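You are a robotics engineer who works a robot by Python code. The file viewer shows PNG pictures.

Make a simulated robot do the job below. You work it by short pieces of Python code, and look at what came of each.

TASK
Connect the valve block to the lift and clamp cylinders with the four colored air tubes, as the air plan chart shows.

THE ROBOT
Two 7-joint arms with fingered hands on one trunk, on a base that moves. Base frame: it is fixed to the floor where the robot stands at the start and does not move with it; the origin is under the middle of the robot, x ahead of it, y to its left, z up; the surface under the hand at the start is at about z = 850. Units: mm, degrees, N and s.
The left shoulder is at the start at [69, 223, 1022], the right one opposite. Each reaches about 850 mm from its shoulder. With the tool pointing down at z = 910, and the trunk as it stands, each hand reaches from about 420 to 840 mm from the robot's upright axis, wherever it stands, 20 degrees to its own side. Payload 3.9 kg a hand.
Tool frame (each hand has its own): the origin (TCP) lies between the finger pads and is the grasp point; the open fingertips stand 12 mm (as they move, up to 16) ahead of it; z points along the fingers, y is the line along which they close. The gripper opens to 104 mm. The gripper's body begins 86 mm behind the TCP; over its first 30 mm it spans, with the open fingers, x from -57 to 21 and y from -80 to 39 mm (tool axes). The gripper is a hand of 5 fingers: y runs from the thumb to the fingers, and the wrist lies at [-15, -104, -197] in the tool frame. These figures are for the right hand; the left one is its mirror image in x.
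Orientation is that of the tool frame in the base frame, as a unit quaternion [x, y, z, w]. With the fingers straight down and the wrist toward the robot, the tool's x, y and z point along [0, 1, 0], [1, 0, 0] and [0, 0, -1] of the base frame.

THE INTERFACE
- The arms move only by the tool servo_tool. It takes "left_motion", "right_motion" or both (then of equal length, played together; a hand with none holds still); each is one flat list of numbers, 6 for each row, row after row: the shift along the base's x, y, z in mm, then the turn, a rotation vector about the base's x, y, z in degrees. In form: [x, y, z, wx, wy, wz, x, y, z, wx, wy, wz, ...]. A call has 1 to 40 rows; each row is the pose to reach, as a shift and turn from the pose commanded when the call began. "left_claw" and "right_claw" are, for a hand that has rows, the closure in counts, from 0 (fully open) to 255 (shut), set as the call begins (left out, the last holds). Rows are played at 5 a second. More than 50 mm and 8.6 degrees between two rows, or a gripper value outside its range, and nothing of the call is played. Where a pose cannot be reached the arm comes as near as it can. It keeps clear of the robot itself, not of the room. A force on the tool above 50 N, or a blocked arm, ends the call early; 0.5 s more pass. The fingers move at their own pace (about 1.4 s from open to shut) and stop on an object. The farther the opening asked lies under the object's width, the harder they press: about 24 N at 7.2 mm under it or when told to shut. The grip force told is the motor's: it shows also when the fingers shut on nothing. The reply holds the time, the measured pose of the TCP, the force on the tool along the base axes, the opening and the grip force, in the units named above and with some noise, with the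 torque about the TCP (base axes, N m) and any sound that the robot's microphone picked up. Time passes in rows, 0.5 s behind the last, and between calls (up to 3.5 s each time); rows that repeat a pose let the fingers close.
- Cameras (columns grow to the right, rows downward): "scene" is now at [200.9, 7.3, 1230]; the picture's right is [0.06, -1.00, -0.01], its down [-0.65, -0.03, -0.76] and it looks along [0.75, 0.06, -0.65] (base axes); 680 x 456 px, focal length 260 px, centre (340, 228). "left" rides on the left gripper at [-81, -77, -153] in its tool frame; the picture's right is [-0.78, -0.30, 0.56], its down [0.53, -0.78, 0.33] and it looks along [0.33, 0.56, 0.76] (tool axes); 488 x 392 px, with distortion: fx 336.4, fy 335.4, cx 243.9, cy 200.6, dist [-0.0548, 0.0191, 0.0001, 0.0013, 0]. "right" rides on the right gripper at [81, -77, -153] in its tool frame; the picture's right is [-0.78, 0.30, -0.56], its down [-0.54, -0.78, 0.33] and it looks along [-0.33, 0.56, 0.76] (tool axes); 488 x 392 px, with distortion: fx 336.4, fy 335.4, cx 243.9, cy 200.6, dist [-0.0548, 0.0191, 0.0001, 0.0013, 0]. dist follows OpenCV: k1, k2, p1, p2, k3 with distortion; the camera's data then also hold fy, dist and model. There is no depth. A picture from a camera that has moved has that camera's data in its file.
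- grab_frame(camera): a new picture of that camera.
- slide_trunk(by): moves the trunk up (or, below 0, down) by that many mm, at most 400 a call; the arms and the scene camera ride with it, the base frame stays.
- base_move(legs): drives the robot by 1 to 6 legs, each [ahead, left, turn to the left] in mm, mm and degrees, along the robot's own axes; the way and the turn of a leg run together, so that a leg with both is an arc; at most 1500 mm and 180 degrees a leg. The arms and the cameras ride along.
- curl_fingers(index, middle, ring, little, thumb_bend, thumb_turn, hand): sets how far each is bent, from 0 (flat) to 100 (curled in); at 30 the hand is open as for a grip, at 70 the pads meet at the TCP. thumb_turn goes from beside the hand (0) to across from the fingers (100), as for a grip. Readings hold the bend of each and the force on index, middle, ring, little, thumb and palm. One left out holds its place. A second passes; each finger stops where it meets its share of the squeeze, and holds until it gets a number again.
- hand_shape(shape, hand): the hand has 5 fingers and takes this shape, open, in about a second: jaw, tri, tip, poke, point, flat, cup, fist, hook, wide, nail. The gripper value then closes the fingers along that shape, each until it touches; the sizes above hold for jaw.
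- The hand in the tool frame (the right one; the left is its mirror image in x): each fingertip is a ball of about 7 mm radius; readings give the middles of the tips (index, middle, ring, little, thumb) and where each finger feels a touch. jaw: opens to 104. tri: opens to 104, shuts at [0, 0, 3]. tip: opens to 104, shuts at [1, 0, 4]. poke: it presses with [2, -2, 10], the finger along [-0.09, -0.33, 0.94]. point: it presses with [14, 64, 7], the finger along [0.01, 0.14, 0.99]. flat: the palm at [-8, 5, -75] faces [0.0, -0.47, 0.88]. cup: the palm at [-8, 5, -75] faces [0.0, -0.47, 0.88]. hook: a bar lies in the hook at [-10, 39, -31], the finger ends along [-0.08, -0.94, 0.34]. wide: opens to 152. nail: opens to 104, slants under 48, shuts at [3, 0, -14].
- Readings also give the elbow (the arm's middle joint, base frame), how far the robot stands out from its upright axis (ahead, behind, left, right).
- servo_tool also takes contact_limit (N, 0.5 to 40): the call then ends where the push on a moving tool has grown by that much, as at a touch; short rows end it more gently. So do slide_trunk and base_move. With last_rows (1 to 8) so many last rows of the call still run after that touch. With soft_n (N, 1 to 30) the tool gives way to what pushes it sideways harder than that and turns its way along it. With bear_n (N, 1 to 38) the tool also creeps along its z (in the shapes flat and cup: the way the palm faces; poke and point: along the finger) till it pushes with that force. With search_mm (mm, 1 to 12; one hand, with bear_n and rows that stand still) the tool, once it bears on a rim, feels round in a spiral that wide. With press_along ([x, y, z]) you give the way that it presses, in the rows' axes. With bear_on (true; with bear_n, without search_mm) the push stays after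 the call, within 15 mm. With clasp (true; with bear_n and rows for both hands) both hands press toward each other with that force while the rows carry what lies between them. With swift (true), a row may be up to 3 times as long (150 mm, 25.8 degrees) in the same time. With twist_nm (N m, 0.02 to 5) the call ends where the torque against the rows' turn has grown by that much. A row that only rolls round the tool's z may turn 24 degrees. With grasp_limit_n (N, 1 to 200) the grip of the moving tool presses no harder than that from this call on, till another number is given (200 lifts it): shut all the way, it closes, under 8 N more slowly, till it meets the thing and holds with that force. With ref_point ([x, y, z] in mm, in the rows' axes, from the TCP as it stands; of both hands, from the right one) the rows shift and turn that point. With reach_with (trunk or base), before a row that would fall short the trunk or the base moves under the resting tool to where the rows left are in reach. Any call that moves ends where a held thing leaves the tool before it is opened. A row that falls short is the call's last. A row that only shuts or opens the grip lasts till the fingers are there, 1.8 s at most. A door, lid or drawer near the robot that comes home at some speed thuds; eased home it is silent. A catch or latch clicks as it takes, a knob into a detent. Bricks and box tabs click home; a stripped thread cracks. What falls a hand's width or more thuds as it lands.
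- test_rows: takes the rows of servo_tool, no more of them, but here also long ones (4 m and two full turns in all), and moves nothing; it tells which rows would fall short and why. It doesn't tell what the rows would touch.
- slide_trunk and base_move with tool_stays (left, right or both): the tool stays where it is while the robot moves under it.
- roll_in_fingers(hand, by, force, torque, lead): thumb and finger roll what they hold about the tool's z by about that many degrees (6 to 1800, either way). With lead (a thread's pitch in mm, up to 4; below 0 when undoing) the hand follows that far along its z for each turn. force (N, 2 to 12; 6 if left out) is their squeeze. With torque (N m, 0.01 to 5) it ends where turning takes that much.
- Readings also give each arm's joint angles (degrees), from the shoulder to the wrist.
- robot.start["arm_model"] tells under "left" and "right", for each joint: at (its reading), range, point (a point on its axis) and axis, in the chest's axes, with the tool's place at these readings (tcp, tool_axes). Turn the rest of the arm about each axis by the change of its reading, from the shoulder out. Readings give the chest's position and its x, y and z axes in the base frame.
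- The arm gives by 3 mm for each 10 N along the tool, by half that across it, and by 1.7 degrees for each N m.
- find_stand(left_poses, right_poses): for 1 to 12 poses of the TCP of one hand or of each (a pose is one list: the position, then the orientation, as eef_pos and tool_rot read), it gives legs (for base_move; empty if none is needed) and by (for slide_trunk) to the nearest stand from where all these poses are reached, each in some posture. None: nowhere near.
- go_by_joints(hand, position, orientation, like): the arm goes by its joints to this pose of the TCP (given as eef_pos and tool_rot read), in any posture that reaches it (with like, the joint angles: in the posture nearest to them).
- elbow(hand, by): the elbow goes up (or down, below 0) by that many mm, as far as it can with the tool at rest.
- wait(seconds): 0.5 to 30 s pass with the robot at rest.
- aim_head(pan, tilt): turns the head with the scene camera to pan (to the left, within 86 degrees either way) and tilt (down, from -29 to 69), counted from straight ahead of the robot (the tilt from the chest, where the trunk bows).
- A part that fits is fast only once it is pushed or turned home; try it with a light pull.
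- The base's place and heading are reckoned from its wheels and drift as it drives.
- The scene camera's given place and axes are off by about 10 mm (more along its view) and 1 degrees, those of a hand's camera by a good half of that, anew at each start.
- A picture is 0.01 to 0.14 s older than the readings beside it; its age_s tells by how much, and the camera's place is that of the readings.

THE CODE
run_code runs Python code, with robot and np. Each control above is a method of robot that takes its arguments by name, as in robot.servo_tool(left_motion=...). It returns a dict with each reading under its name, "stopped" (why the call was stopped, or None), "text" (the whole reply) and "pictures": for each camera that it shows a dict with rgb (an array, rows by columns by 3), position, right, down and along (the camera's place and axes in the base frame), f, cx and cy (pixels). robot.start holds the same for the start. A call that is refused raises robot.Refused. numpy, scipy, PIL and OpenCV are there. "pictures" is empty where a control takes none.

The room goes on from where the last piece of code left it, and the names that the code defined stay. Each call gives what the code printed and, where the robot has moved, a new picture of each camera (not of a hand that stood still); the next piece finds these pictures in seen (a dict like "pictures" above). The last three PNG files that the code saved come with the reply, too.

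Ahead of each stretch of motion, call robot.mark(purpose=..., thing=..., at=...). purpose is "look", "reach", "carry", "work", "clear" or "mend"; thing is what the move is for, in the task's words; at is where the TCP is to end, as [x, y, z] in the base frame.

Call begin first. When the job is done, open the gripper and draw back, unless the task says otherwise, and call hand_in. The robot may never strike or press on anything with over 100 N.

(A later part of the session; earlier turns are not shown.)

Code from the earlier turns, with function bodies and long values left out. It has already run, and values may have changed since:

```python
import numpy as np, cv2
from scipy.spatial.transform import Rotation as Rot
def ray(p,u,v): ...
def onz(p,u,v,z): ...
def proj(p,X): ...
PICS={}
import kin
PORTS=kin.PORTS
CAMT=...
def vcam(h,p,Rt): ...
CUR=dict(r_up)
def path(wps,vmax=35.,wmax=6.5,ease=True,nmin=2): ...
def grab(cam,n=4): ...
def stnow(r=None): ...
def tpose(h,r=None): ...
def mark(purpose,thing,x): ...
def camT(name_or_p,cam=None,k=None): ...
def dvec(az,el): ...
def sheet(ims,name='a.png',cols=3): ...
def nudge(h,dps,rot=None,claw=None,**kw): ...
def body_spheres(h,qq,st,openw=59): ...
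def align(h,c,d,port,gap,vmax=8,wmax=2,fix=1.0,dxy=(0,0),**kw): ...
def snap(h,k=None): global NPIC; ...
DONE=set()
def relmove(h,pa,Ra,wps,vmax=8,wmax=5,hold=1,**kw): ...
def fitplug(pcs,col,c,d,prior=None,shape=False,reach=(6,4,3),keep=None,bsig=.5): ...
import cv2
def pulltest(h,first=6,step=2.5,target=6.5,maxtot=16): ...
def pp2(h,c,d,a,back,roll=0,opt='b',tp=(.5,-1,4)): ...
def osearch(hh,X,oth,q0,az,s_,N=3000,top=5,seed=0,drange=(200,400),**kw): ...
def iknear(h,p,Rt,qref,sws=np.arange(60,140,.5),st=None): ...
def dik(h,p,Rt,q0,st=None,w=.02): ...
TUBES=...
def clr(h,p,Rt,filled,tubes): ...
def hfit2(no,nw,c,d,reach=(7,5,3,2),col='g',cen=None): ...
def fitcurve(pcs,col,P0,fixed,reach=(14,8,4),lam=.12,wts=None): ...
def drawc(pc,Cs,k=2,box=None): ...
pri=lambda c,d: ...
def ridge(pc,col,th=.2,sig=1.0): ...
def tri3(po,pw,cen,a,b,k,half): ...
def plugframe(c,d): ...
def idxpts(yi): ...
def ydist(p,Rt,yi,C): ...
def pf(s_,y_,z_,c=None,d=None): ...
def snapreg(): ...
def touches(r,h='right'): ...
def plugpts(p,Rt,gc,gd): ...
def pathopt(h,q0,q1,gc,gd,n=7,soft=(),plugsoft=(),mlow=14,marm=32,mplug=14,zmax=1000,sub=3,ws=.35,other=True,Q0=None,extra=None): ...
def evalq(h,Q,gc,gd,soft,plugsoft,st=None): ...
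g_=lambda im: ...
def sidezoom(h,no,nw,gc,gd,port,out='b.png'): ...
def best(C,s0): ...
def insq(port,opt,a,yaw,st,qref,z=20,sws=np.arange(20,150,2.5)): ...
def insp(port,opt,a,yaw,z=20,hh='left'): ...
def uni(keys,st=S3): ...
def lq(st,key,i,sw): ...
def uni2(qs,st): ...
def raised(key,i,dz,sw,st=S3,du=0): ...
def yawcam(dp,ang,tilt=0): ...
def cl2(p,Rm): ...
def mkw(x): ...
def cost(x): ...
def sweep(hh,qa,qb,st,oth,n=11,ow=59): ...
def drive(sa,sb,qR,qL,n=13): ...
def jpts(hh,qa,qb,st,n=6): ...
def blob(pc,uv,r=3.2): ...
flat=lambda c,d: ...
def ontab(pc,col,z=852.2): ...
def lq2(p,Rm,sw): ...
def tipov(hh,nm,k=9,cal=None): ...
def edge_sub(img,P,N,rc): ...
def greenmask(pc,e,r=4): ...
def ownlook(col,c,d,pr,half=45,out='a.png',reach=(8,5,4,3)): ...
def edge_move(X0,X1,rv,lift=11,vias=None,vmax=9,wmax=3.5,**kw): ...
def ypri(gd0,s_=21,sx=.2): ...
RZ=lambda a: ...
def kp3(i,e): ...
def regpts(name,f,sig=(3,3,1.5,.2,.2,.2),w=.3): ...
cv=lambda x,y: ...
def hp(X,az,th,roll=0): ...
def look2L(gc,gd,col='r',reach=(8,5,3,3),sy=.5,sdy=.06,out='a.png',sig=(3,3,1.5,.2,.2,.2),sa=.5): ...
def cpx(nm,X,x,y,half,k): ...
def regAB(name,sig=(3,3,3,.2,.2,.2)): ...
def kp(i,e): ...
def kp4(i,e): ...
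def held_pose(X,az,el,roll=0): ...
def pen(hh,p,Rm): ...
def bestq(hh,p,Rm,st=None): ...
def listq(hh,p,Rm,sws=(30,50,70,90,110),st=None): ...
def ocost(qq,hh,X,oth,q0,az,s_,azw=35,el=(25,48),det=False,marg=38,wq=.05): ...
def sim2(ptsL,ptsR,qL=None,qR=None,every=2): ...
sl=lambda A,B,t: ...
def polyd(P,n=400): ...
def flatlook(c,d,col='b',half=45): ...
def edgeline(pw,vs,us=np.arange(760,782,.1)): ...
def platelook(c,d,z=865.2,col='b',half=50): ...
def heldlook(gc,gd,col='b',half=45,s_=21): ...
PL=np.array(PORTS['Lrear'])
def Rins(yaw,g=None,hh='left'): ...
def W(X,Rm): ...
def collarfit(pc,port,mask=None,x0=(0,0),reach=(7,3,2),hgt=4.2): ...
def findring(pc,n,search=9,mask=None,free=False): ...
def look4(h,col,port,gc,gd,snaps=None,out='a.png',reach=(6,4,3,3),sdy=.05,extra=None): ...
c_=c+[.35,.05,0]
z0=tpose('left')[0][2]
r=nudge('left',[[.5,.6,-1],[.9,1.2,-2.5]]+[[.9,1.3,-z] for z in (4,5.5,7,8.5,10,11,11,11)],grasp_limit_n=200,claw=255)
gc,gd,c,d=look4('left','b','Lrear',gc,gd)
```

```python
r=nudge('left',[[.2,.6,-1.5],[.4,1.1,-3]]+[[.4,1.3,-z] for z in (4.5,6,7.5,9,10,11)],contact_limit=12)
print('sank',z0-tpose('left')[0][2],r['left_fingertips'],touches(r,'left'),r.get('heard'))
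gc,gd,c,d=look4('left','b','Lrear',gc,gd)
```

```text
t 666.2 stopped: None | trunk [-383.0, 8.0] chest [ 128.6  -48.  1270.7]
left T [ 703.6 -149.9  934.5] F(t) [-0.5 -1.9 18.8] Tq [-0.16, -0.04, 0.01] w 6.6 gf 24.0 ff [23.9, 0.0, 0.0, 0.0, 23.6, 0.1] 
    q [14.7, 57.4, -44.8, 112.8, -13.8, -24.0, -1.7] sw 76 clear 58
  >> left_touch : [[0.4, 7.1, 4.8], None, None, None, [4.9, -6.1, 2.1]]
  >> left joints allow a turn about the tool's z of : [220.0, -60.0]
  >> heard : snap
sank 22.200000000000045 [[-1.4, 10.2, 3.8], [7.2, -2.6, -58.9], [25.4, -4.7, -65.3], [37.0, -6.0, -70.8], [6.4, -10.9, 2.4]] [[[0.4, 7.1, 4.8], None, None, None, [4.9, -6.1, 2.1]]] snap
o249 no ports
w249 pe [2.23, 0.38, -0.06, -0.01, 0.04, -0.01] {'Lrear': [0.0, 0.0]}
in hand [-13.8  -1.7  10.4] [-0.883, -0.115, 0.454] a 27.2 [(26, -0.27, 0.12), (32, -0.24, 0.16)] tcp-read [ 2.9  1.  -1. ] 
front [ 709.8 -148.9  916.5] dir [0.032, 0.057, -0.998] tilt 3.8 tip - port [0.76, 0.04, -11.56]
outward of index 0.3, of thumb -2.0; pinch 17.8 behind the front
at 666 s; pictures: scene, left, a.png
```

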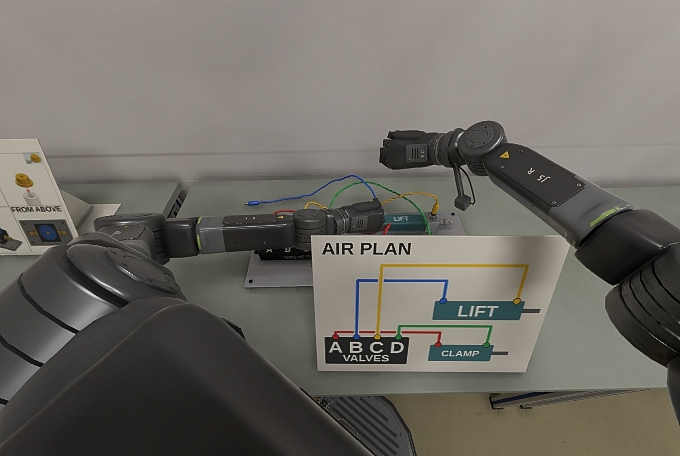

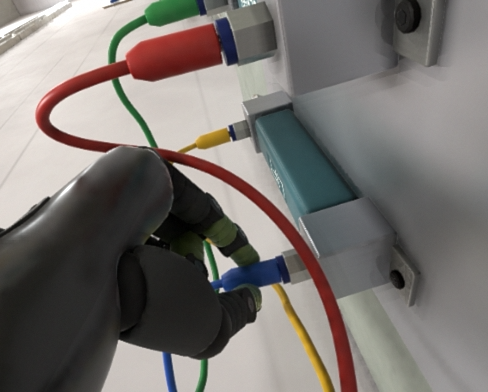

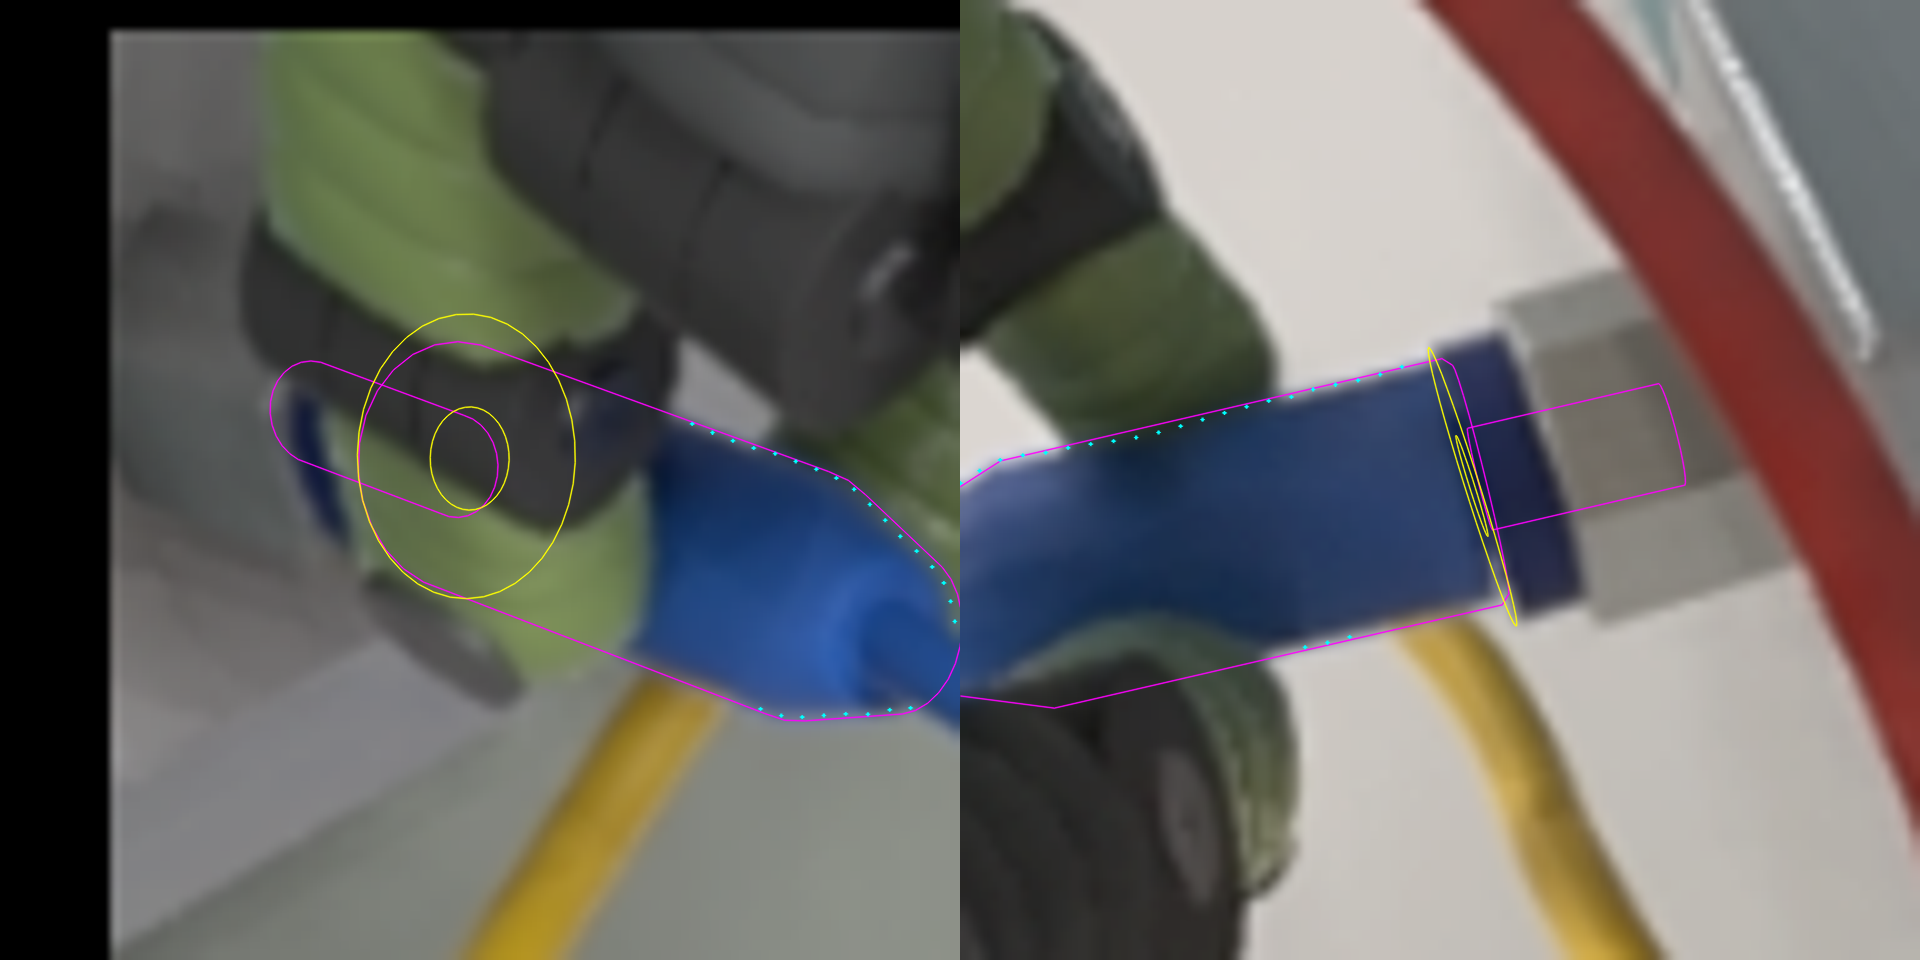

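```python
mark('work','blue air tube: check pull at the lift cylinder rear port',PL+[0,0,24])
r=nudge('left',[[0,0,z] for z in (4,8,12,14.5,14.5)],grasp_limit_n=15)
r=pulltest('left',first=3,step=2,target=6,maxtot=11)
gc,gd,c,d=look4('left','b','Lrear',gc+[-4,0,2],gd)
```

```text
t 667.4 stopped: None | trunk [-383.0, 8.0] chest [ 130.8  -49.4 1270.1]
left T [ 705.2 -146.6  938.1] F(t) [ 0.1 -2.9  1.3] Tq [-0.09, 0.02, -0.01] w 4.3 gf 14.8 ff [17.2, 0.0, 0.0, 0.0, 14.3, 0.0] 
    q [15.9, 58.9, -45.8, 114.1, -11.5, -25.1, -2.2] sw 78 clear 57
  >> left_touch : [[-2.1, 7.6, 4.6], None, None, None, [2.9, -4.9, 1.9]]
  >> left joints allow a turn about the tool's z of : [210.0, -60.0]
up 3 rose 1.2 F [-0.5 -2.8 -0.4] [0.7, -2.7, -0.4] None [-1.8, 11.9, 5.6] [1.2, -10.1, 1.5]
up 5 rose 2.4 F [-1.2 -2.  -4.4] [-0.3, -2.3, -4.4] None [-1.8, 11.9, 5.6] [1.5, -11.5, 2.4]
up 7 rose 3.0 F [-1.2 -1.5 -8.3] [-0.5, -1.9, -8.3] None [-3.1, 11.8, 5.1] [0.5, -10.7, 2.4]
o250 pe [1.84, 1.56, 0.41, -0.06, 0.07, -0.0] {'Lrear': [0.0, 0.0]}
w250 pe [2.28, -0.54, -0.02, 0.02, 0.04, -0.01] {'Lrear': [0.0, -0.0]}
in hand [-18.5   1.3  12.1] [-0.895, 0.01, 0.445] a 26.4 [(23, -0.22, 0.11), (32, -0.19, 0.18)] tcp-read [ 1.4  0.4 -1.7] 
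front [ 710.1 -148.4  917.5] dir [-0.03, -0.045, -0.999] tilt 3.1 tip - port [0.39, -0.56, -10.65]
outward of index -0.5, of thumb 0.3; pinch 19.1 behind the front
at 669 s; pictures: scene, left, a.png
```

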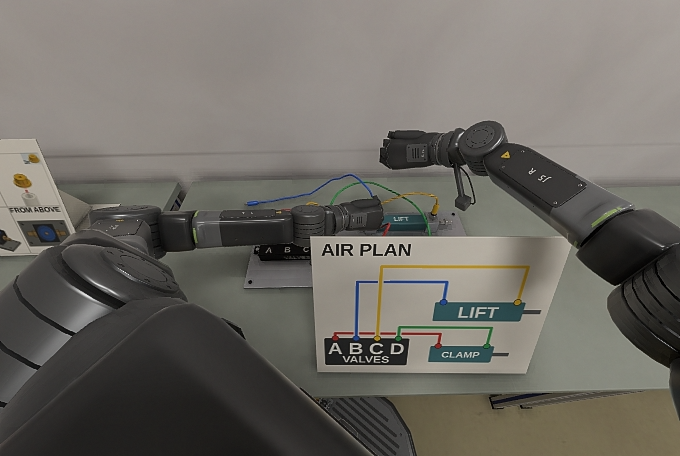

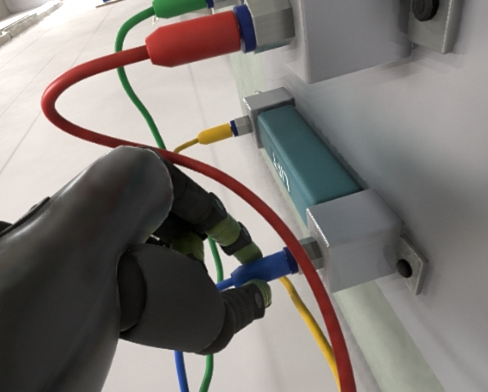

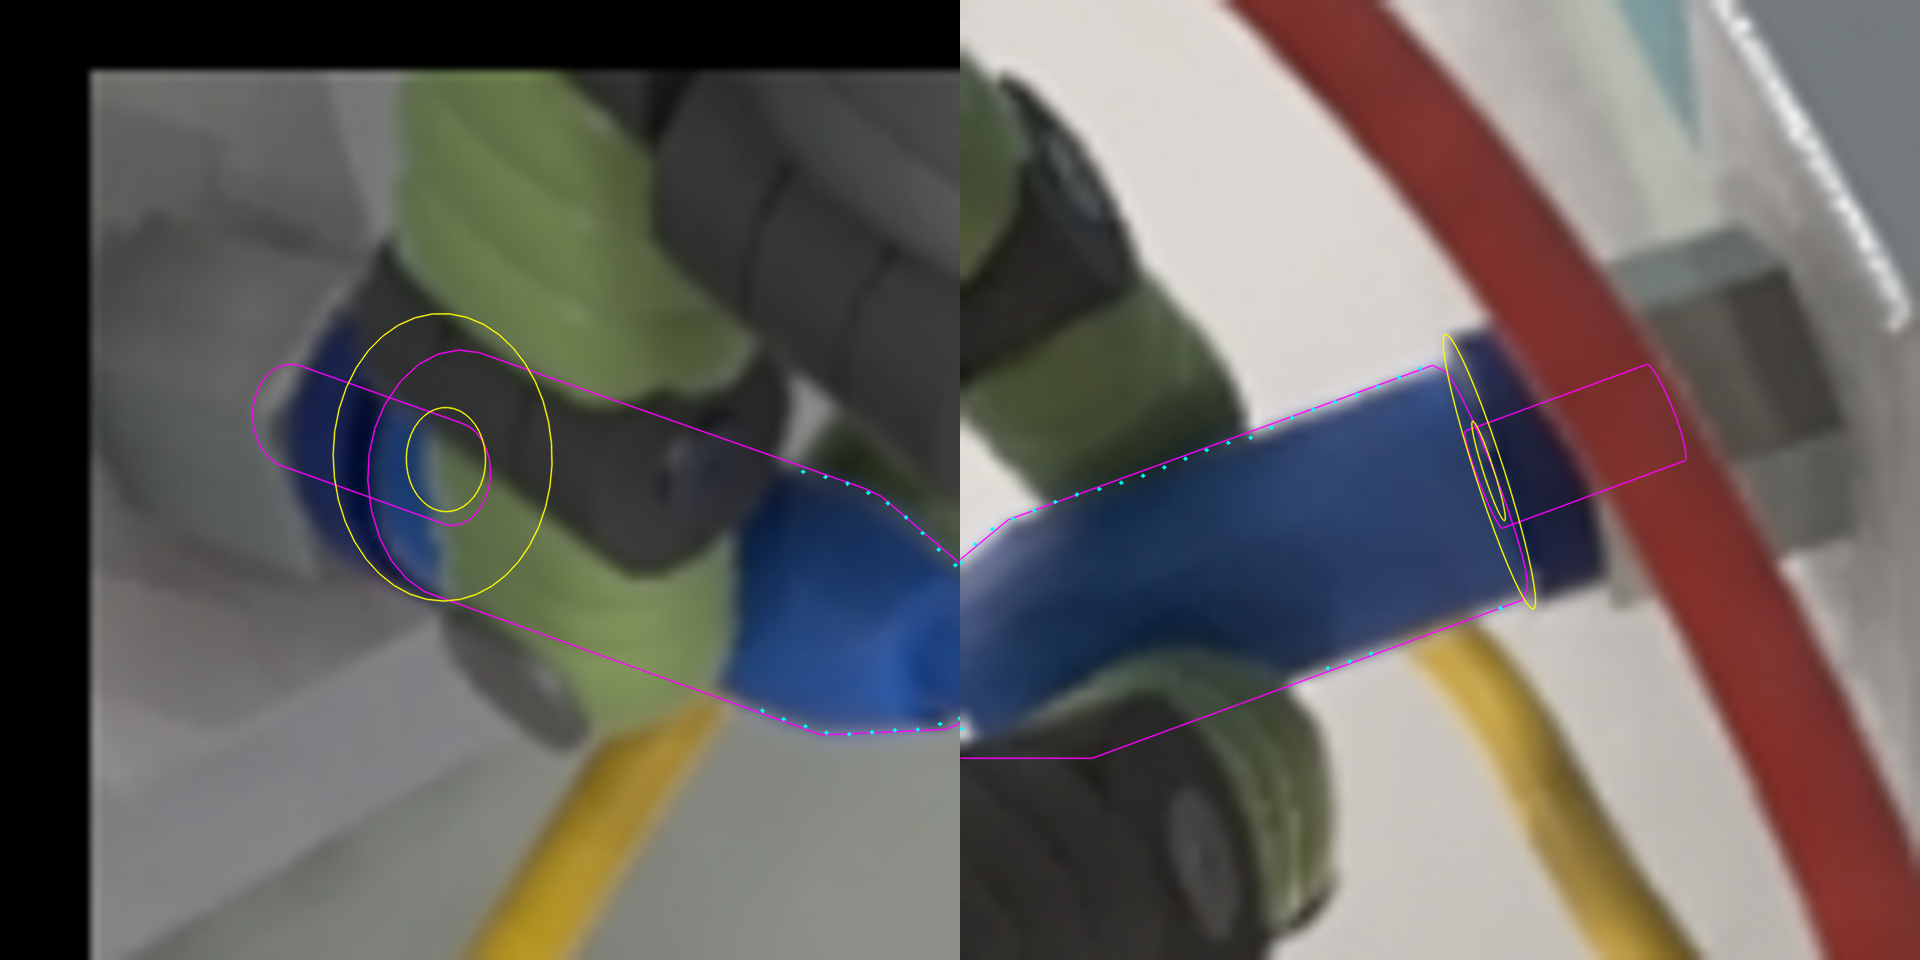

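```python
DONE.add('Lrear')
ps=grab('scene',8);psT=camT(ps,'scene');po=camT('o250');pw=camT('w250')
cs,ds,sh,E,inf=fitplug([psT],'b',onz(psT,248.5,203.3,856.2),dvec(92,0),prior=flat,reach=(4,3,2));print(cs,ds,np.degrees(np.arctan2(ds[1],ds[0])),inf)
im=cv2.resize(g_(ps['rgb'])[160:260,225:455],None,fx=8,fy=8,interpolation=cv2.INTER_CUBIC)
sheet([im],'a.png');sheet([cv2.resize(g_(p['rgb']),None,fx=2,fy=2,interpolation=cv2.INTER_CUBIC) for p in (pw,po)],'b.png',cols=2)
```

```text
[814.2 230.3 855.9] [-0.2  1.  -0. ] 98.6605825454473 [(67, -0.12, 0.06)]
at 669 s; pictures: a.png, b.png
```

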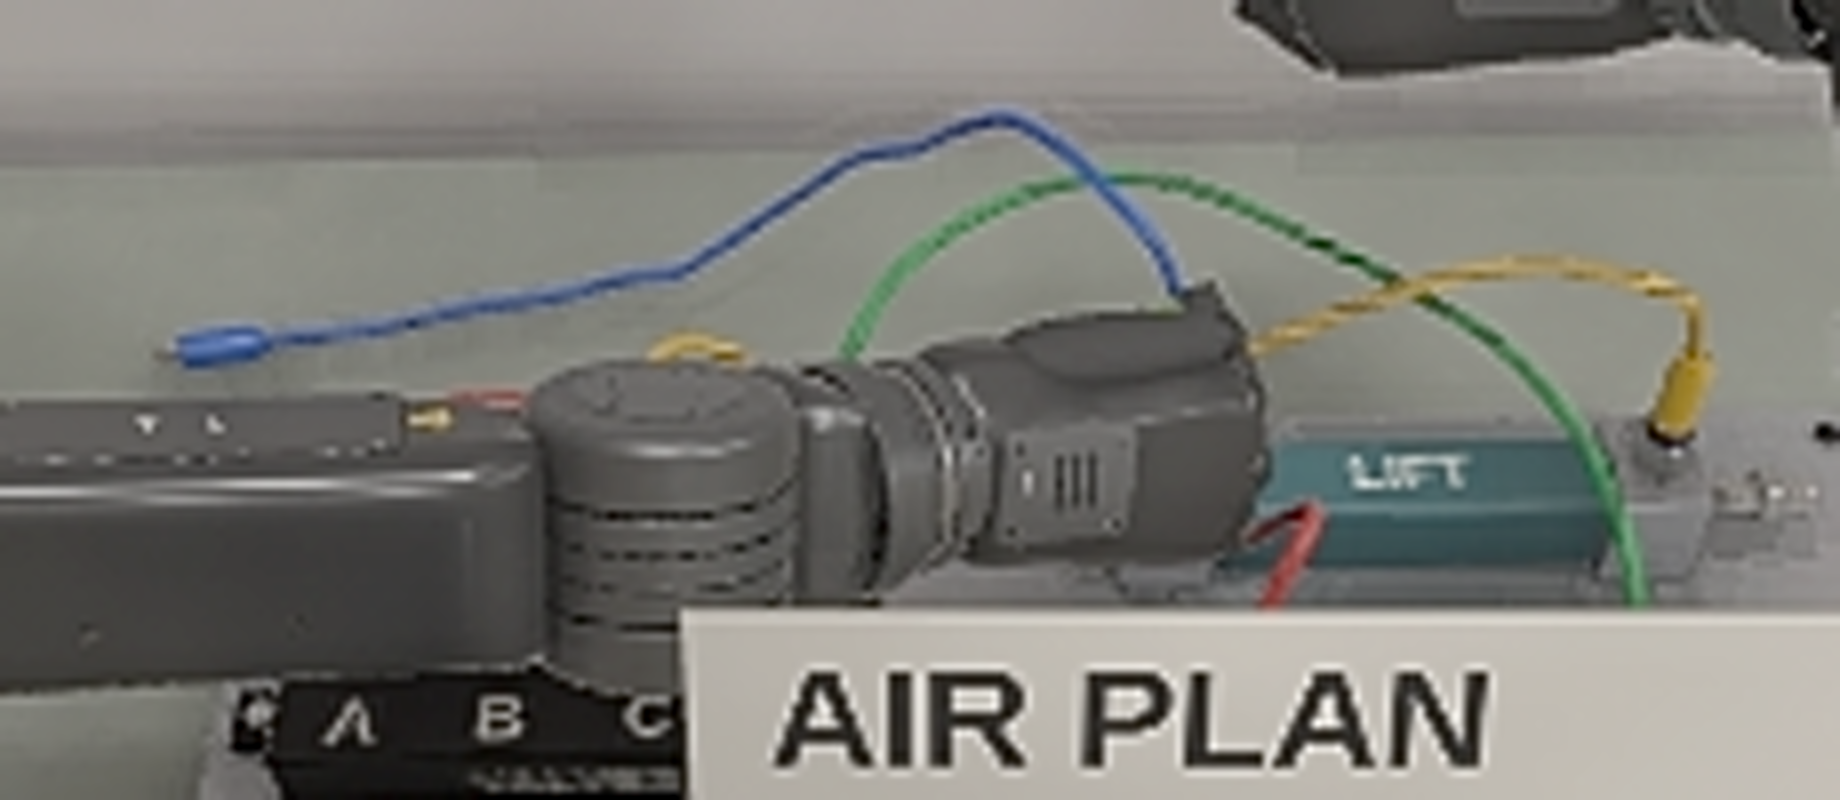

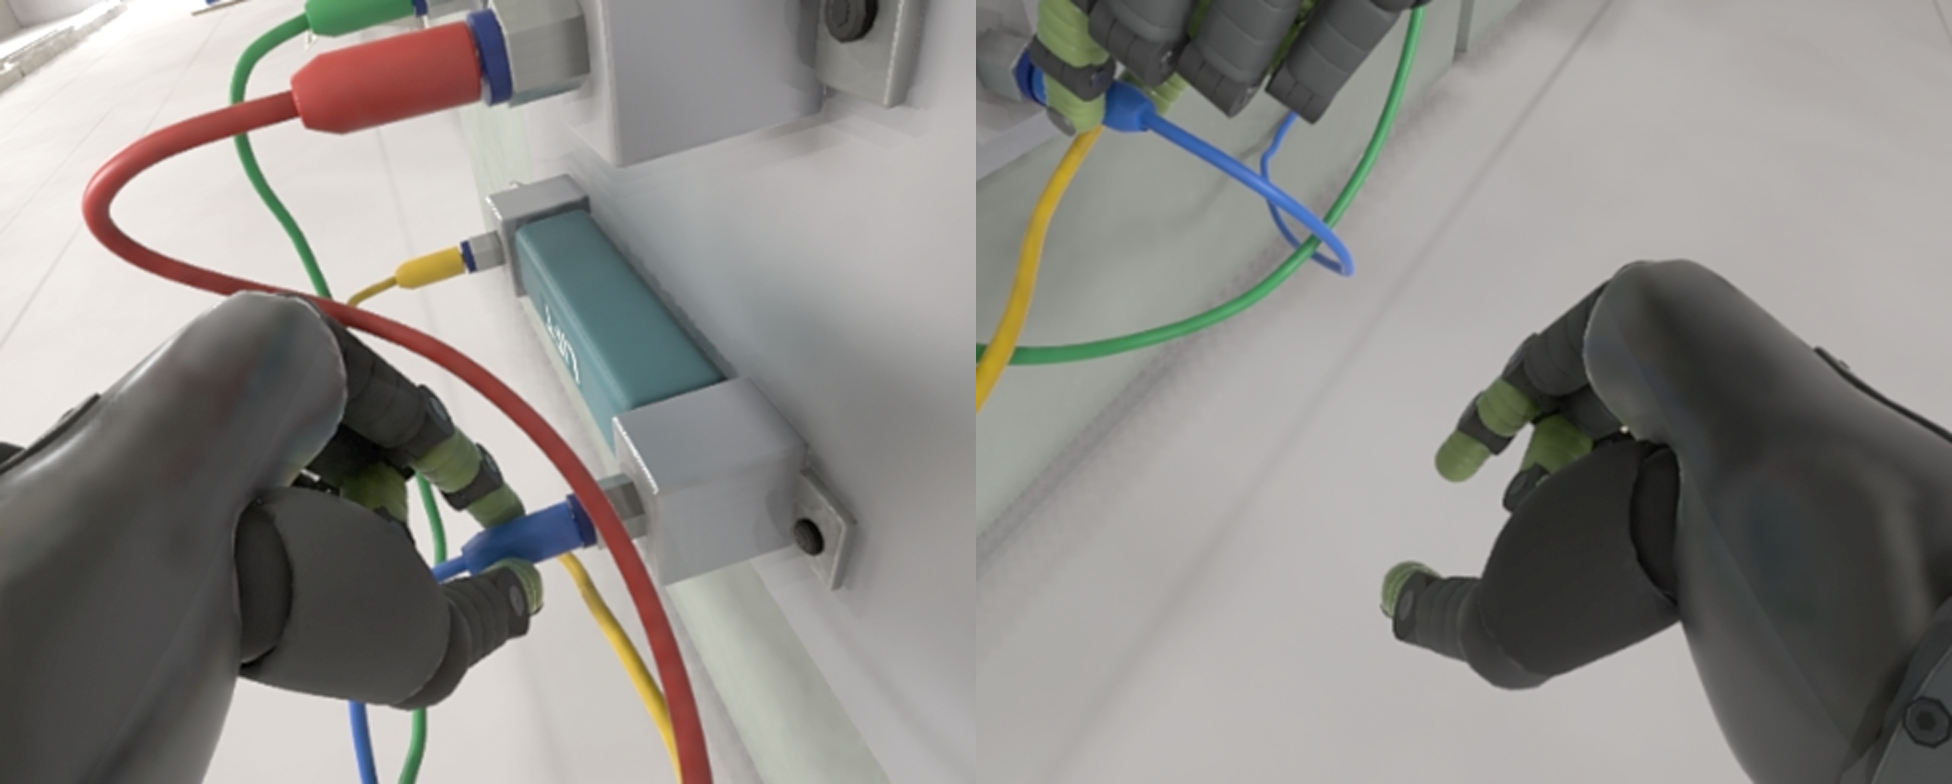

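```python
cbL,dbL=cs.copy(),ds.copy()
TUBES['b']=polyd([[709.4,-148.3,950],[715,-140,990],[745,-100,1010],[790,-40,950],[830,30,870],[825,120,852],[819,197,856]],60)
stn=stnow()
pPL,RPL=pp2('left',cbL,dbL,31,19.5,-3,'b');print('pick',pPL,np.round(pen('left',pPL,RPL)),'cam',pPL+RPL@CAMT['left'][0]);listq('left',pPL,RPL,(50,70,90))
for a in (24,30):
  for yaw in (180,186,192,198):
    p,Rm=insp('B','b',a,yaw);pe=[pen('left',p+[0,0,dz],Rm) for dz in (0,22)];print('B a',a,yaw,np.round(pe[0]),np.round(pe[1]),'cam',p+Rm@CAMT['left'][0])
    if a==30: listq('left',p,Rm,(40,60,80,100))
```

```text
pick [818.2 209.6 859.7] [77. 25. 25. 48. 99.] cam [759.9  50.7 944.9]
 sw 50 [6, 42, -1, 86, -6, -81, 35] margin 34 big 77 E [ 459.  260. 1030.] W [ 719.  105. 1031.]
 sw 70 [10, 55, -18, 86, 6, -81, 49] margin 34 big 77 E [ 489.  295. 1083.] W [ 719.  105. 1031.]
 sw 90 [24, 66, -46, 86, 18, -78, 63] margin 37 big 77 E [ 523.  306. 1142.] W [ 719.  105. 1031.]
 sw 90 [24, 66, -46, 86, -162, 78, -117] margin 2 big 77 E [ 523.  306. 1142.] W [ 719.  105. 1031.]
B a 24 180 [72.  4. 19. 19. 53.] [72. 18. -2.  5. 55.] cam [ 751.   151.9 1063.3]
B a 24 186 [84.  4. 15. 23. 59.] [84. 14.  1.  9. 61.] cam [ 742.4  162.6 1063.3]
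B a 24 192 [97.  4. 10. 27. 65.] [97. 11.  5. 13. 66.] cam [ 732.7  172.4 1063.3]
B a 24 198 [113.   3.   6.  30.  70.] [113.   7.   6.  18.  73.] cam [ 722.   181.1 1063.3]
B a 30 180 [80. 10. 15. 17. 52.] [80. 18. -6.  1. 54.] cam [ 736.2  151.9 1073.7]
 sw 80 [35, 56, -42, 48, 126, -108, -50] margin 7 big 77 E [ 548.  251. 1118.] W [ 823.  179. 1013.]
 sw 80 [35, 56, -42, 48, -54, 108, 130] margin 7 big 77 E [ 548.  251. 1118.] W [ 823.  179. 1013.]
 sw 100 [47, 60, -71, 48, 143, -102, -56] margin 13 big 77 E [ 564.  253. 1152.] W [ 823.  179. 1013.]
 sw 100 [47, 60, -71, 48, -37, 102, 124] margin 13 big 77 E [ 564.  253. 1152.] W [ 823.  179. 1013.]
B a 30 186 [92. 10. 14. 21. 58.] [92. 15. -3.  5. 59.] cam [ 727.7  161.1 1073.7]
 sw 60 [23, 51, -13, 52, 112, -111, -42] margin 4 big 89 E [ 521.  253. 1082.] W [ 811.  197. 1013.]
 sw 60 [23, 51, -13, 52, -68, 111, 138] margin 4 big 89 E [ 521.  253. 1082.] W [ 811.  197. 1013.]
 sw 80 [29, 58, -36, 52, 128, -103, -47] margin 12 big 89 E [ 535.  270. 1117.] W [ 811.  197. 1013.]
 sw 80 [29, 58, -36, 52, -52, 103, 133] margin 12 big 89 E [ 535.  270. 1117.] W [ 811.  197. 1013.]
 sw 100 [42, 63, -66, 52, 145, -97, -53] margin 18 big 89 E [ 553.  273. 1154.] W [ 811.  197. 1013.]
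 sw 100 [42, 63, -66, 52, -35, 97, 127] margin 18 big 89 E [ 553.  273. 1154.] W [ 811.  197. 1013.]
B a 30 192 [105.   6.   9.  25.  64.] [105.  11.   1.   9.  65.] cam [ 718.2  169.3 1073.7]
 sw 60 [17, 51, -7, 56, 113, -107, -38] margin 8 big 103 E [ 506.  269. 1077.] W [ 797.  214. 1013.]
 sw 60 [17, 51, -7, 56, -67, 107, 142] margin 8 big 103 E [ 506.  269. 1077.] W [ 797.  214. 1013.]
 sw 80 [22, 60, -29, 56, 130, -99, -44] margin 16 big 103 E [ 521.  287. 1115.] W [ 797.  214. 1013.]
 sw 80 [22, 60, -29, 56, -50, 99, 136] margin 16 big 103 E [ 521.  287. 1115.] W [ 797.  214. 1013.]
 sw 100 [36, 66, -59, 56, 147, -92, -51] margin 17 big 103 E [ 541.  292. 1155.] W [ 797.  214. 1013.]
 sw 100 [36, 66, -59, 56, -33, 92, 129] margin 23 big 103 E [ 541.  292. 1155.] W [ 797.  214. 1013.]
B a 30 198 [121.   2.   5.  29.  69.] [121.   8.   4.  14.  71.] cam [ 707.9  176.5 1073.7]
 sw 40 [13, 42, 15, 60, 99, -112, -32] margin 3 big 118 E [ 480.  249. 1039.] W [ 782.  229. 1013.]
 sw 40 [13, 42, 15, 60, -81, 112, 148] margin 3 big 118 E [ 480.  249. 1039.] W [ 782.  229. 1013.]
 sw 60 [11, 52, -1, 60, 115, -102, -35] margin 13 big 118 E [ 489.  283. 1072.] W [ 782.  229. 1013.]
 sw 60 [11, 52, -1, 60, -65, 102, 145] margin 13 big 118 E [ 489.  283. 1072.] W [ 782.  229. 1013.]
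 sw 80 [14, 61, -22, 60, 131, -93, -40] margin 22 big 118 E [ 506.  304. 1113.] W [ 782.  229. 1013.]
 sw 80 [14, 61, -22, 60, -49, 93, 140] margin 22 big 118 E [ 506.  304. 1113.] W [ 782.  229. 1013.]
 sw 100 [28, 69, -51, 60, 148, -87, -48] margin 16 big 118 E [ 527.  310. 1157.] W [ 782.  229. 1013.]
 sw 100 [28, 69, -51, 60, -32, 87, 132] margin 28 big 118 E [ 527.  310. 1157.] W [ 782.  229. 1013.]
at 669 s; pictures: none, as the robot has not moved
```

```python
PB=np.array(PORTS['B'])
pB,RB=insp('B','b',27,189);qB=iknear('left',pB,RB,[30,62,-45,54,137,-98,-48])[0];print(qB)
sps=[body_spheres('left',q_,stn,20) for q_ in (qB,dik('left',pB+[0,0,25],RB,qB),dik('left',pB+[40,0,40],RB,qB))]
othB=(np.concatenate([s_[0] for s_ in sps]),np.concatenate([s_[1] for s_ in sps]))
ALLT=np.concatenate([TUBES[k][::2] for k in 'rygb']+[polyd([[644,75,965],[660,70,1010],[700,40,1020],[760,0,980]],15)])
qR0=np.array(CUR['right_joint angles'])
res=osearch('right',[PB,PB+[0,0,52]],othB,qR0,-135,stn,N=9000,top=8,drange=(200,380),azw=25,el=(22,42))
ocost(np.array([90.3,-16.2,-102.9,76.1,-38,14.7,24.7]),'right',[PB,PB+[0,0,52]],othB,qR0,-135,stn,det=True)
```

```text
[  31.8   60.1  -45.4   49.9  136.7 -101.1  -47.5]
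 q [84.5, -15.7, -98.3, 70.5, -47.0, 17.1, 40.2] tcp [ 669.1   40.8 1103.3] cam [ 560.7 -113.4 1084.1] 
    px [[28, 28], [92, 74]] dist 272 el 41 az -114 clear 33 90 67 75 cost 93
 q [85.1, -15.7, -98.8, 73.0, -52.1, 15.7, 42.2] tcp [ 659.5   49.  1105.2] cam [ 556.7 -109.  1086.2] 
    px [[28, 28], [89, 78]] dist 271 el 41 az -115 clear 33 90 70 70 cost 93
 q [83.7, -15.7, -97.6, 68.7, -44.4, 18.5, 38.8] tcp [ 674.7   35.9 1101.8] cam [ 563.9 -116.6 1082.7] 
    px [[28, 28], [94, 71]] dist 272 el 40 az -113 clear 33 88 64 78 cost 93
 q [85.2, -15.5, -98.7, 76.3, -58.6, 16.6, 41.6] tcp [ 640.    62.9 1105.5] cam [ 552.5 -104.4 1089.3] 
    px [[28, 34], [81, 89]] dist 272 el 42 az -117 clear 33 91 77 65 cost 93
 q [84.6, -15.4, -98.0, 76.4, -63.4, 16.1, 46.8] tcp [ 644.2   60.5 1107.5] cam [ 551.8 -104.  1089.9] 
    px [[28, 28], [82, 83]] dist 272 el 42 az -117 clear 33 92 77 65 cost 93
 q [83.3, -15.6, -96.3, 74.3, -52.1, 22.8, 27.9] tcp [ 634.3   67.9 1107.5] cam [ 565.4 -108.  1092. ] 
    px [[28, 28], [77, 86]] dist 272 el 43 az -113 clear 33 89 82 76 cost 93
 q [85.3, -16.0, -100.9, 65.4, -41.0, 14.4, 51.2] tcp [ 698.6    8.6 1087.7] cam [ 559.7 -119.8 1077.6] 
    px [[33, 28], [106, 56]] dist 272 el 39 az -113 clear 33 74 53 77 cost 93
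 q [85.9, -15.7, -101.5, 66.0, -74.8, 11.2, 98.4] tcp [ 710.5  -15.  1075.6] cam [ 547.4 -111.3 1081.8] 
    px [[27, 27], [102, 40]] dist 273 el 40 az -117 clear 33 72 49 64 cost 95
 q [17.6, -13.1, -92.7, 84.5, 110.4, 27.6, 35.1] tcp [ 499.1  153.2 1036.5] cam [ 392.1   -0.4 1065.2] 
    px [[376, 28], [313, 28]] dist 307 el 31 az -163 clear 33 64 113 24 cost 112
 q [90.3, -16.2, -102.9, 76.1, -38.0, 14.7, 24.7] tcp [ 638.7   63.4 1112.5] cam [ 557.3 -106.9 1096.2] 
    px [[26, 24], [76, 80]] dist 276 el 43 az -116 clear 40 91 84 67 cost 98
at 669 s; pictures: none, as the robot has not moved
```

```python
_,_,_,pO3,RO3=kin.fk('right',np.array([89,-15.5,-101.5,75,-42,15.5,29]),stn)
pc_=vcam('right',pO3,RO3);w0=ray(pc_,*proj(pc_,PB)[0])[1];w1=ray(pc_,40,36)[1];dR=Rot.align_vectors([w0],[w1])[0].as_matrix()
cam=pc_['position'];RO3=dR@RO3;pO3=cam-RO3@CAMT['right'][0];print(pO3,cam,proj(vcam('right',pO3,RO3),np.array([PB,PB+[0,0,50],cbL])))
pl_,Rl_=tpose('left');pr_,Rr_=tpose('right')
pl1=pl_+[0,0,-3]
bk=-Rl_[:,2]*[1,1,0];bk/=np.linalg.norm(bk)
pHL=pPL+[0,0,52]
ptsL=path([(pl1,Rl_),(pl1+bk*16+[0,0,9],Rl_),(pl1+bk*30+[0,0,45],Rl_),(np.array([680,-100,1040.]),sl(Rl_,RPL,.04)),(np.array([705,20,1062.]),sl(Rl_,RPL,.3)),(np.array([770,160,1035.]),sl(Rl_,RPL,.75)),(np.array([812,208,970.]),RPL),(pHL,RPL)],vmax=26,wmax=6.5)
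ptsR=[(pr_,Rr_)]*10+path([(pr_,Rr_),(np.array([745,-150,1112.]),sl(Rr_,RO3,.2)),(np.array([680,-10,1132.]),sl(Rr_,RO3,.75)),(pO3,RO3)],vmax=22)
print(len(ptsL),len(ptsR));sim2(ptsL,ptsR,every=1);
```

```text
[ 645.7   55.5 1107.6] [ 560.7 -113.5 1096. ] [[ 40.   36. ]
 [ 89.1  85. ]
 [ 57.6 155.5]]
27 26
L xyz q sw big low soft | R xyz q big soft gap
[697, -143, 943] [16, 60, -46, 116, -11, -27, -2] [78, 49, 12, -2] | [771, -193, 1072] [81, -8, -91, 46, -45, 33, 45] [34, 75, 76]
[684, -140, 959] [15, 62, -46, 121, -10, -30, -2] [79, 31, 24, -4] | [771, -193, 1072] [81, -8, -91, 46, -45, 33, 45] [34, 75, 71]
[678, -138, 983] [17, 64, -46, 125, -7, -33, -3] [80, 15, 40, -11] | [771, -193, 1072] [81, -8, -91, 46, -45, 33, 45] [34, 75, 58]
[679, -129, 1007] [18, 67, -44, 128, -4, -36, -2] [82, 7, 57, 8] | [771, -193, 1072] [81, -8, -91, 46, -45, 33, 45] [34, 75, 46]
[679, -115, 1027] [18, 71, -43, 132, -2, -37, 0] [84, 11, 76, 32] | [771, -193, 1072] [81, -8, -91, 46, -45, 33, 45] [34, 75, 43]
[680, -96, 1042] [16, 76, -40, 134, -2, -39, 6] [88, 21, 93, 54] | [771, -193, 1072] [81, -8, -91, 46, -45, 33, 45] [34, 75, 50]
[683, -73, 1049] [13, 79, -38, 137, -5, -44, 13] [90, 27, 98, 55] | [771, -193, 1072] [81, -8, -91, 46, -45, 33, 45] [34, 75, 62]
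[688, -49, 1054] [11, 83, -36, 139, -7, -48, 22] [95, 33, 101, 60] | [771, -193, 1072] [81, -8, -91, 46, -45, 33, 45] [34, 75, 71]
[693, -25, 1058] [10, 88, -37, 140, -8, -51, 30] [100, 35, 105, 67] | [771, -193, 1072] [81, -8, -91, 46, -45, 33, 45] [34, 75, 86]
[699, -1, 1061] [10, 92, -38, 141, -9, -54, 38] [105, 39, 110, 66] | [771, -193, 1072] [81, -8, -91, 46, -45, 33, 45] [34, 75, 100]
[706, 22, 1062] [10, 95, -39, 141, -8, -57, 44] [108, 43, 112, 68] | [768, -188, 1079] [82, -7, -91, 48, -45, 33, 45] [38, 80, 109]
[712, 42, 1061] [11, 96, -39, 140, -6, -60, 47] [109, 45, 116, 71] | [761, -177, 1092] [83, -6, -92, 52, -46, 32, 47] [46, 87, 114]
[719, 61, 1060] [11, 97, -39, 140, -3, -63, 50] [110, 49, 121, 72] | [753, -163, 1105] [85, -5, -92, 56, -46, 31, 47] [55, 96, 120]
[727, 80, 1058] [12, 98, -39, 138, 1, -66, 53] [110, 55, 117, 74] | [743, -147, 1113] [86, -5, -92, 59, -47, 29, 48] [60, 99, 119]
[735, 98, 1054] [13, 98, -39, 136, 5, -68, 55] [109, 63, 115, 77] | [734, -129, 1118] [86, -5, -93, 62, -48, 29, 47] [62, 102, 116]
[743, 114, 1051] [13, 97, -38, 134, 9, -71, 56] [108, 75, 114, 80] | [725, -110, 1122] [86, -5, -93, 64, -48, 28, 47] [64, 107, 113]
[752, 130, 1046] [14, 96, -37, 131, 13, -73, 57] [107, 89, 115, 84] | [717, -91, 1125] [87, -6, -93, 66, -49, 27, 46] [65, 107, 97]
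[760, 145, 1041] [15, 94, -36, 128, 16, -75, 57] [105, 106, 117, 89] | [709, -72, 1128] [87, -7, -94, 68, -50, 26, 46] [63, 104, 69]
[769, 158, 1036] [16, 92, -35, 125, 20, -78, 57] [102, 123, 115, 85] | [700, -53, 1130] [87, -8, -94, 70, -51, 25, 45] [60, 102, 46]
[778, 172, 1028] [17, 89, -34, 120, 22, -81, 57] [99, 132, 113, 79] | [692, -34, 1131] [88, -9, -94, 71, -51, 25, 44] [57, 100, 27]
[789, 185, 1016] [18, 86, -34, 115, 24, -83, 56] [96, 117, 113, 72] | [683, -15, 1132] [88, -10, -94, 72, -52, 24, 44] [55, 100, 21]
[800, 197, 1001] [19, 82, -33, 109, 25, -85, 56] [93, 102, 114, 68] | [673, 3, 1131] [87, -11, -95, 73, -53, 23, 43] [52, 100, 32]
[808, 205, 983] [21, 78, -33, 103, 25, -87, 56] [89, 90, 119, 68] | [664, 21, 1125] [87, -13, -95, 73, -54, 23, 42] [49, 97, 25]
[813, 208, 963] [23, 74, -34, 98, 24, -88, 56] [86, 82, 115, 66] | [655, 38, 1117] [86, -14, -96, 74, -55, 22, 40] [47, 95, 27]
[817, 209, 938] [22, 72, -35, 95, 22, -86, 57] [86, 79, 98, 55] | [649, 50, 1111] [85, -15, -96, 74, -56, 22, 39] [43, 93, 27]
[818, 210, 920] [21, 70, -36, 93, 21, -84, 58] [86, 78, 85, 49] | [646, 55, 1108] [85, -15, -97, 74, -56, 21, 39] [40, 93, 23]
[818, 210, 912] [21, 69, -36, 92, 20, -83, 58] [86, 77, 76, 47] | [646, 55, 1108] [85, -15, -97, 74, -56, 21, 39] [40, 93, 23]
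[818, 210, 912] [21, 69, -36, 92, 20, -83, 58] [86, 77, 76, 47] | [646, 55, 1108] [85, -15, -97, 74, -56, 21, 39] [40, 93, 23]
at 669 s; pictures: none, as the robot has not moved
```

```python
wl=[(pl1,Rl_),(pl1+bk*15+[0,1,11],Rl_),(np.array([692,-128,982.]),Rl_),(np.array([704,-80,1028.]),sl(Rl_,RPL,.05)),(np.array([748,10,1052.]),sl(Rl_,RPL,.35)),(np.array([797,150,1025.]),sl(Rl_,RPL,.8)),(np.array([815,205,965.]),RPL),(pHL,RPL)]
ptsL=path(wl,vmax=26,wmax=6.5)
print(len(ptsL));sim2(ptsL,[(pr_,Rr_)],every=1);
for pp,Rm in ptsL[:8]: print(np.round(pen('left',pp,Rm)),round(clr('left',pp,Rm,[],[TUBES['b']])[2]),(pp+Rm@CAMT['left'][0]).round())
```

```text
26
L xyz q sw big low soft | R xyz q big soft gap
[697, -144, 943] [16, 60, -46, 116, -11, -27, -2] [78, 48, 12, -3] | [771, -193, 1072] [81, -8, -91, 46, -45, 33, 45] [34, 75, 76]
[692, -136, 962] [16, 63, -45, 120, -9, -29, -2] [80, 37, 18, -5] | [771, -193, 1072] [81, -8, -91, 46, -45, 33, 45] [34, 75, 67]
[692, -126, 985] [17, 67, -45, 123, -6, -30, -1] [83, 29, 32, -1] | [771, -193, 1072] [81, -8, -91, 46, -45, 33, 45] [34, 75, 54]
[695, -111, 1004] [16, 71, -42, 127, -5, -32, 2] [86, 28, 51, 17] | [771, -193, 1072] [81, -8, -91, 46, -45, 33, 45] [34, 75, 49]
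[700, -92, 1021] [14, 75, -40, 129, -5, -32, 6] [89, 38, 71, 30] | [771, -193, 1072] [81, -8, -91, 46, -45, 33, 45] [34, 75, 47]
[707, -73, 1031] [12, 79, -37, 130, -6, -34, 13] [92, 46, 86, 34] | [771, -193, 1072] [81, -8, -91, 46, -45, 33, 45] [34, 75, 53]
[714, -56, 1038] [11, 80, -35, 132, -7, -39, 18] [93, 47, 93, 42] | [771, -193, 1072] [81, -8, -91, 46, -45, 33, 45] [34, 75, 60]
[722, -40, 1044] [10, 81, -34, 133, -6, -44, 22] [94, 50, 101, 50] | [771, -193, 1072] [81, -8, -91, 46, -45, 33, 45] [34, 75, 63]
[731, -24, 1048] [10, 82, -33, 133, -4, -49, 25] [94, 54, 107, 59] | [771, -193, 1072] [81, -8, -91, 46, -45, 33, 45] [34, 75, 69]
[740, -7, 1051] [11, 82, -32, 133, -2, -54, 28] [94, 57, 111, 64] | [771, -193, 1072] [81, -8, -91, 46, -45, 33, 45] [34, 75, 80]
[748, 9, 1052] [11, 83, -31, 132, 0, -58, 31] [93, 61, 115, 68] | [771, -193, 1072] [81, -8, -91, 46, -45, 33, 45] [34, 75, 94]
[754, 26, 1052] [11, 83, -30, 132, 2, -63, 33] [93, 65, 115, 72] | [771, -193, 1072] [81, -8, -91, 46, -45, 33, 45] [34, 75, 111]
[761, 43, 1050] [11, 82, -30, 131, 4, -67, 36] [92, 70, 114, 76] | [771, -193, 1072] [81, -8, -91, 46, -45, 33, 45] [34, 75, 126]
[767, 61, 1048] [12, 82, -29, 129, 7, -70, 38] [92, 79, 113, 78] | [771, -193, 1072] [81, -8, -91, 46, -45, 33, 45] [34, 75, 139]
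[773, 78, 1045] [12, 82, -28, 127, 9, -74, 40] [91, 87, 111, 80] | [771, -193, 1072] [81, -8, -91, 46, -45, 33, 45] [34, 75, 153]
[779, 96, 1041] [13, 81, -27, 125, 11, -77, 42] [90, 97, 109, 84] | [771, -193, 1072] [81, -8, -91, 46, -45, 33, 45] [34, 75, 162]
[785, 113, 1037] [13, 81, -26, 123, 14, -80, 44] [89, 108, 109, 83] | [771, -193, 1072] [81, -8, -91, 46, -45, 33, 45] [34, 75, 155]
[790, 130, 1032] [14, 80, -26, 120, 16, -82, 45] [88, 121, 109, 78] | [771, -193, 1072] [81, -8, -91, 46, -45, 33, 45] [34, 75, 149]
[796, 146, 1027] [15, 79, -25, 117, 18, -85, 46] [86, 116, 112, 74] | [771, -193, 1072] [81, -8, -91, 46, -45, 33, 45] [34, 75, 146]
[801, 163, 1018] [15, 77, -24, 113, 20, -87, 48] [85, 106, 115, 71] | [771, -193, 1072] [81, -8, -91, 46, -45, 33, 45] [34, 75, 147]
[807, 182, 1003] [15, 76, -24, 108, 21, -88, 49] [84, 95, 116, 67] | [771, -193, 1072] [81, -8, -91, 46, -45, 33, 45] [34, 75, 154]
[812, 197, 984] [16, 73, -24, 103, 21, -89, 51] [83, 87, 117, 65] | [771, -193, 1072] [81, -8, -91, 46, -45, 33, 45] [34, 75, 164]
[815, 205, 963] [17, 70, -25, 98, 21, -90, 52] [80, 80, 116, 67] | [771, -193, 1072] [81, -8, -91, 46, -45, 33, 45] [34, 75, 171]
[817, 208, 938] [16, 68, -26, 95, 19, -87, 53] [80, 78, 98, 55] | [771, -193, 1072] [81, -8, -91, 46, -45, 33, 45] [34, 75, 179]
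[818, 209, 921] [16, 67, -27, 93, 17, -85, 54] [80, 78, 85, 49] | [771, -193, 1072] [81, -8, -91, 46, -45, 33, 45] [34, 75, 186]
[818, 210, 912] [15, 66, -27, 92, 16, -85, 54] [80, 77, 76, 47] | [771, -193, 1072] [81, -8, -91, 46, -45, 33, 45] [34, 75, 189]
[818, 210, 912] [15, 66, -27, 92, 16, -85, 54] [80, 77, 76, 47] | [771, -193, 1072] [81, -8, -91, 46, -45, 33, 45] [34, 75, 189]
[50. 12. -3. 38. 24.] 16 [550. -24. 939.]
[39. 18. -5. 53. 29.] 19 [545. -17. 957.]
[31. 32. -1. 66. 24.] 24 [544.  -8. 980.]
[30. 51. 17. 69. 27.] 31 [ 543.    3. 1000.]
[39. 71. 40. 68. 30.] 39 [ 545.   16. 1017.]
[47. 86. 54. 63. 34.] 46 [ 544.   25. 1028.]
[49. 93. 59. 61. 42.] 52 [ 542.   24. 1037.]
[ 52. 101.  62.  61.  50.] 58 [ 543.   22. 1046.]
at 669 s; pictures: none, as the robot has not moved
```

```python
mark('clear','blue air tube at the lift cylinder rear port',wl[2][0])
r=nudge('left',[[0,0,-4],[0,0,-6],[0,0,-6]],claw=182)
pl1,Rl1=tpose('left')
wl=[(pl1,Rl1),(pl1+bk*15+[0,1,11],Rl1),(np.array([692,-128,982.]),Rl1),(np.array([704,-80,1028.]),sl(Rl1,RPL,.05)),(np.array([748,10,1052.]),sl(Rl1,RPL,.35)),(np.array([797,150,1025.]),sl(Rl1,RPL,.8)),(np.array([815,205,965.]),RPL),(pPL+[0,0,30],RPL)]
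mark('reach','blue air tube, free plug',pPL)
r=relmove('left',pl1,Rl1,wl[1:],vmax=26,wmax=6.5,hold=1)
no,nw=snap('left');po=camT(no);pw=camT(nw)
sheet([cv2.resize(g_(PICS[n][2]['rgb']),None,fx=2,fy=2,interpolation=cv2.INTER_CUBIC) for n in (nw,no)],'b.png',cols=2)
c1,d1,gc,gd=flatlook(cbL,dbL)
```

```text
t 670.3 stopped: None | trunk [-383.0, 8.0] chest [ 130.8  -48.5 1269.9]
left T [ 708.2 -145.7  938.5] F(t) [-1.1 -0.5  0.3] Tq [-0.02, 0.02, -0.01] w 30.3 gf 0.1 ff [0.0, 0.0, 0.1, 0.0, 0.0, 0.0] 
    q [16.3, 58.9, -46.0, 113.9, -11.1, -25.4, -2.5] sw 78 clear 58
  >> left joints allow a turn about the tool's z of : [210.0, -60.0]
t 676.3 stopped: None | trunk [-383.0, 8.0] chest [ 132.7  -48.5 1269.6]
left T [814.6 209.1 891.8] F(t) [0.1 0.3 0.1] Tq [0.0, -0.01, 0.01] w 30.6 gf 0.0 ff [0.0, 0.1, 0.0, 0.1, 0.0, 0.1] 
    q [12.1, 63.0, -24.5, 91.3, 13.2, -83.8, 54.0] sw 78 clear 116
  >> left joints allow a turn about the tool's z of : [130.0, -110.0]
[813.8 234.8 856.1] [-0.2  1.  -0. ] 99.73108775970336 [(66, -0.1, 0.04)]
in hand [ 3.1  0.5 43.9] [0.851, -0.014, 0.525] tips [837.5 215.  889.2] [792.  207.7 887.5]
outward of index 31.9, of thumb 32.5; pinch 23.6 behind the front
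at 676 s; pictures: scene, left, b.png, a.png
```

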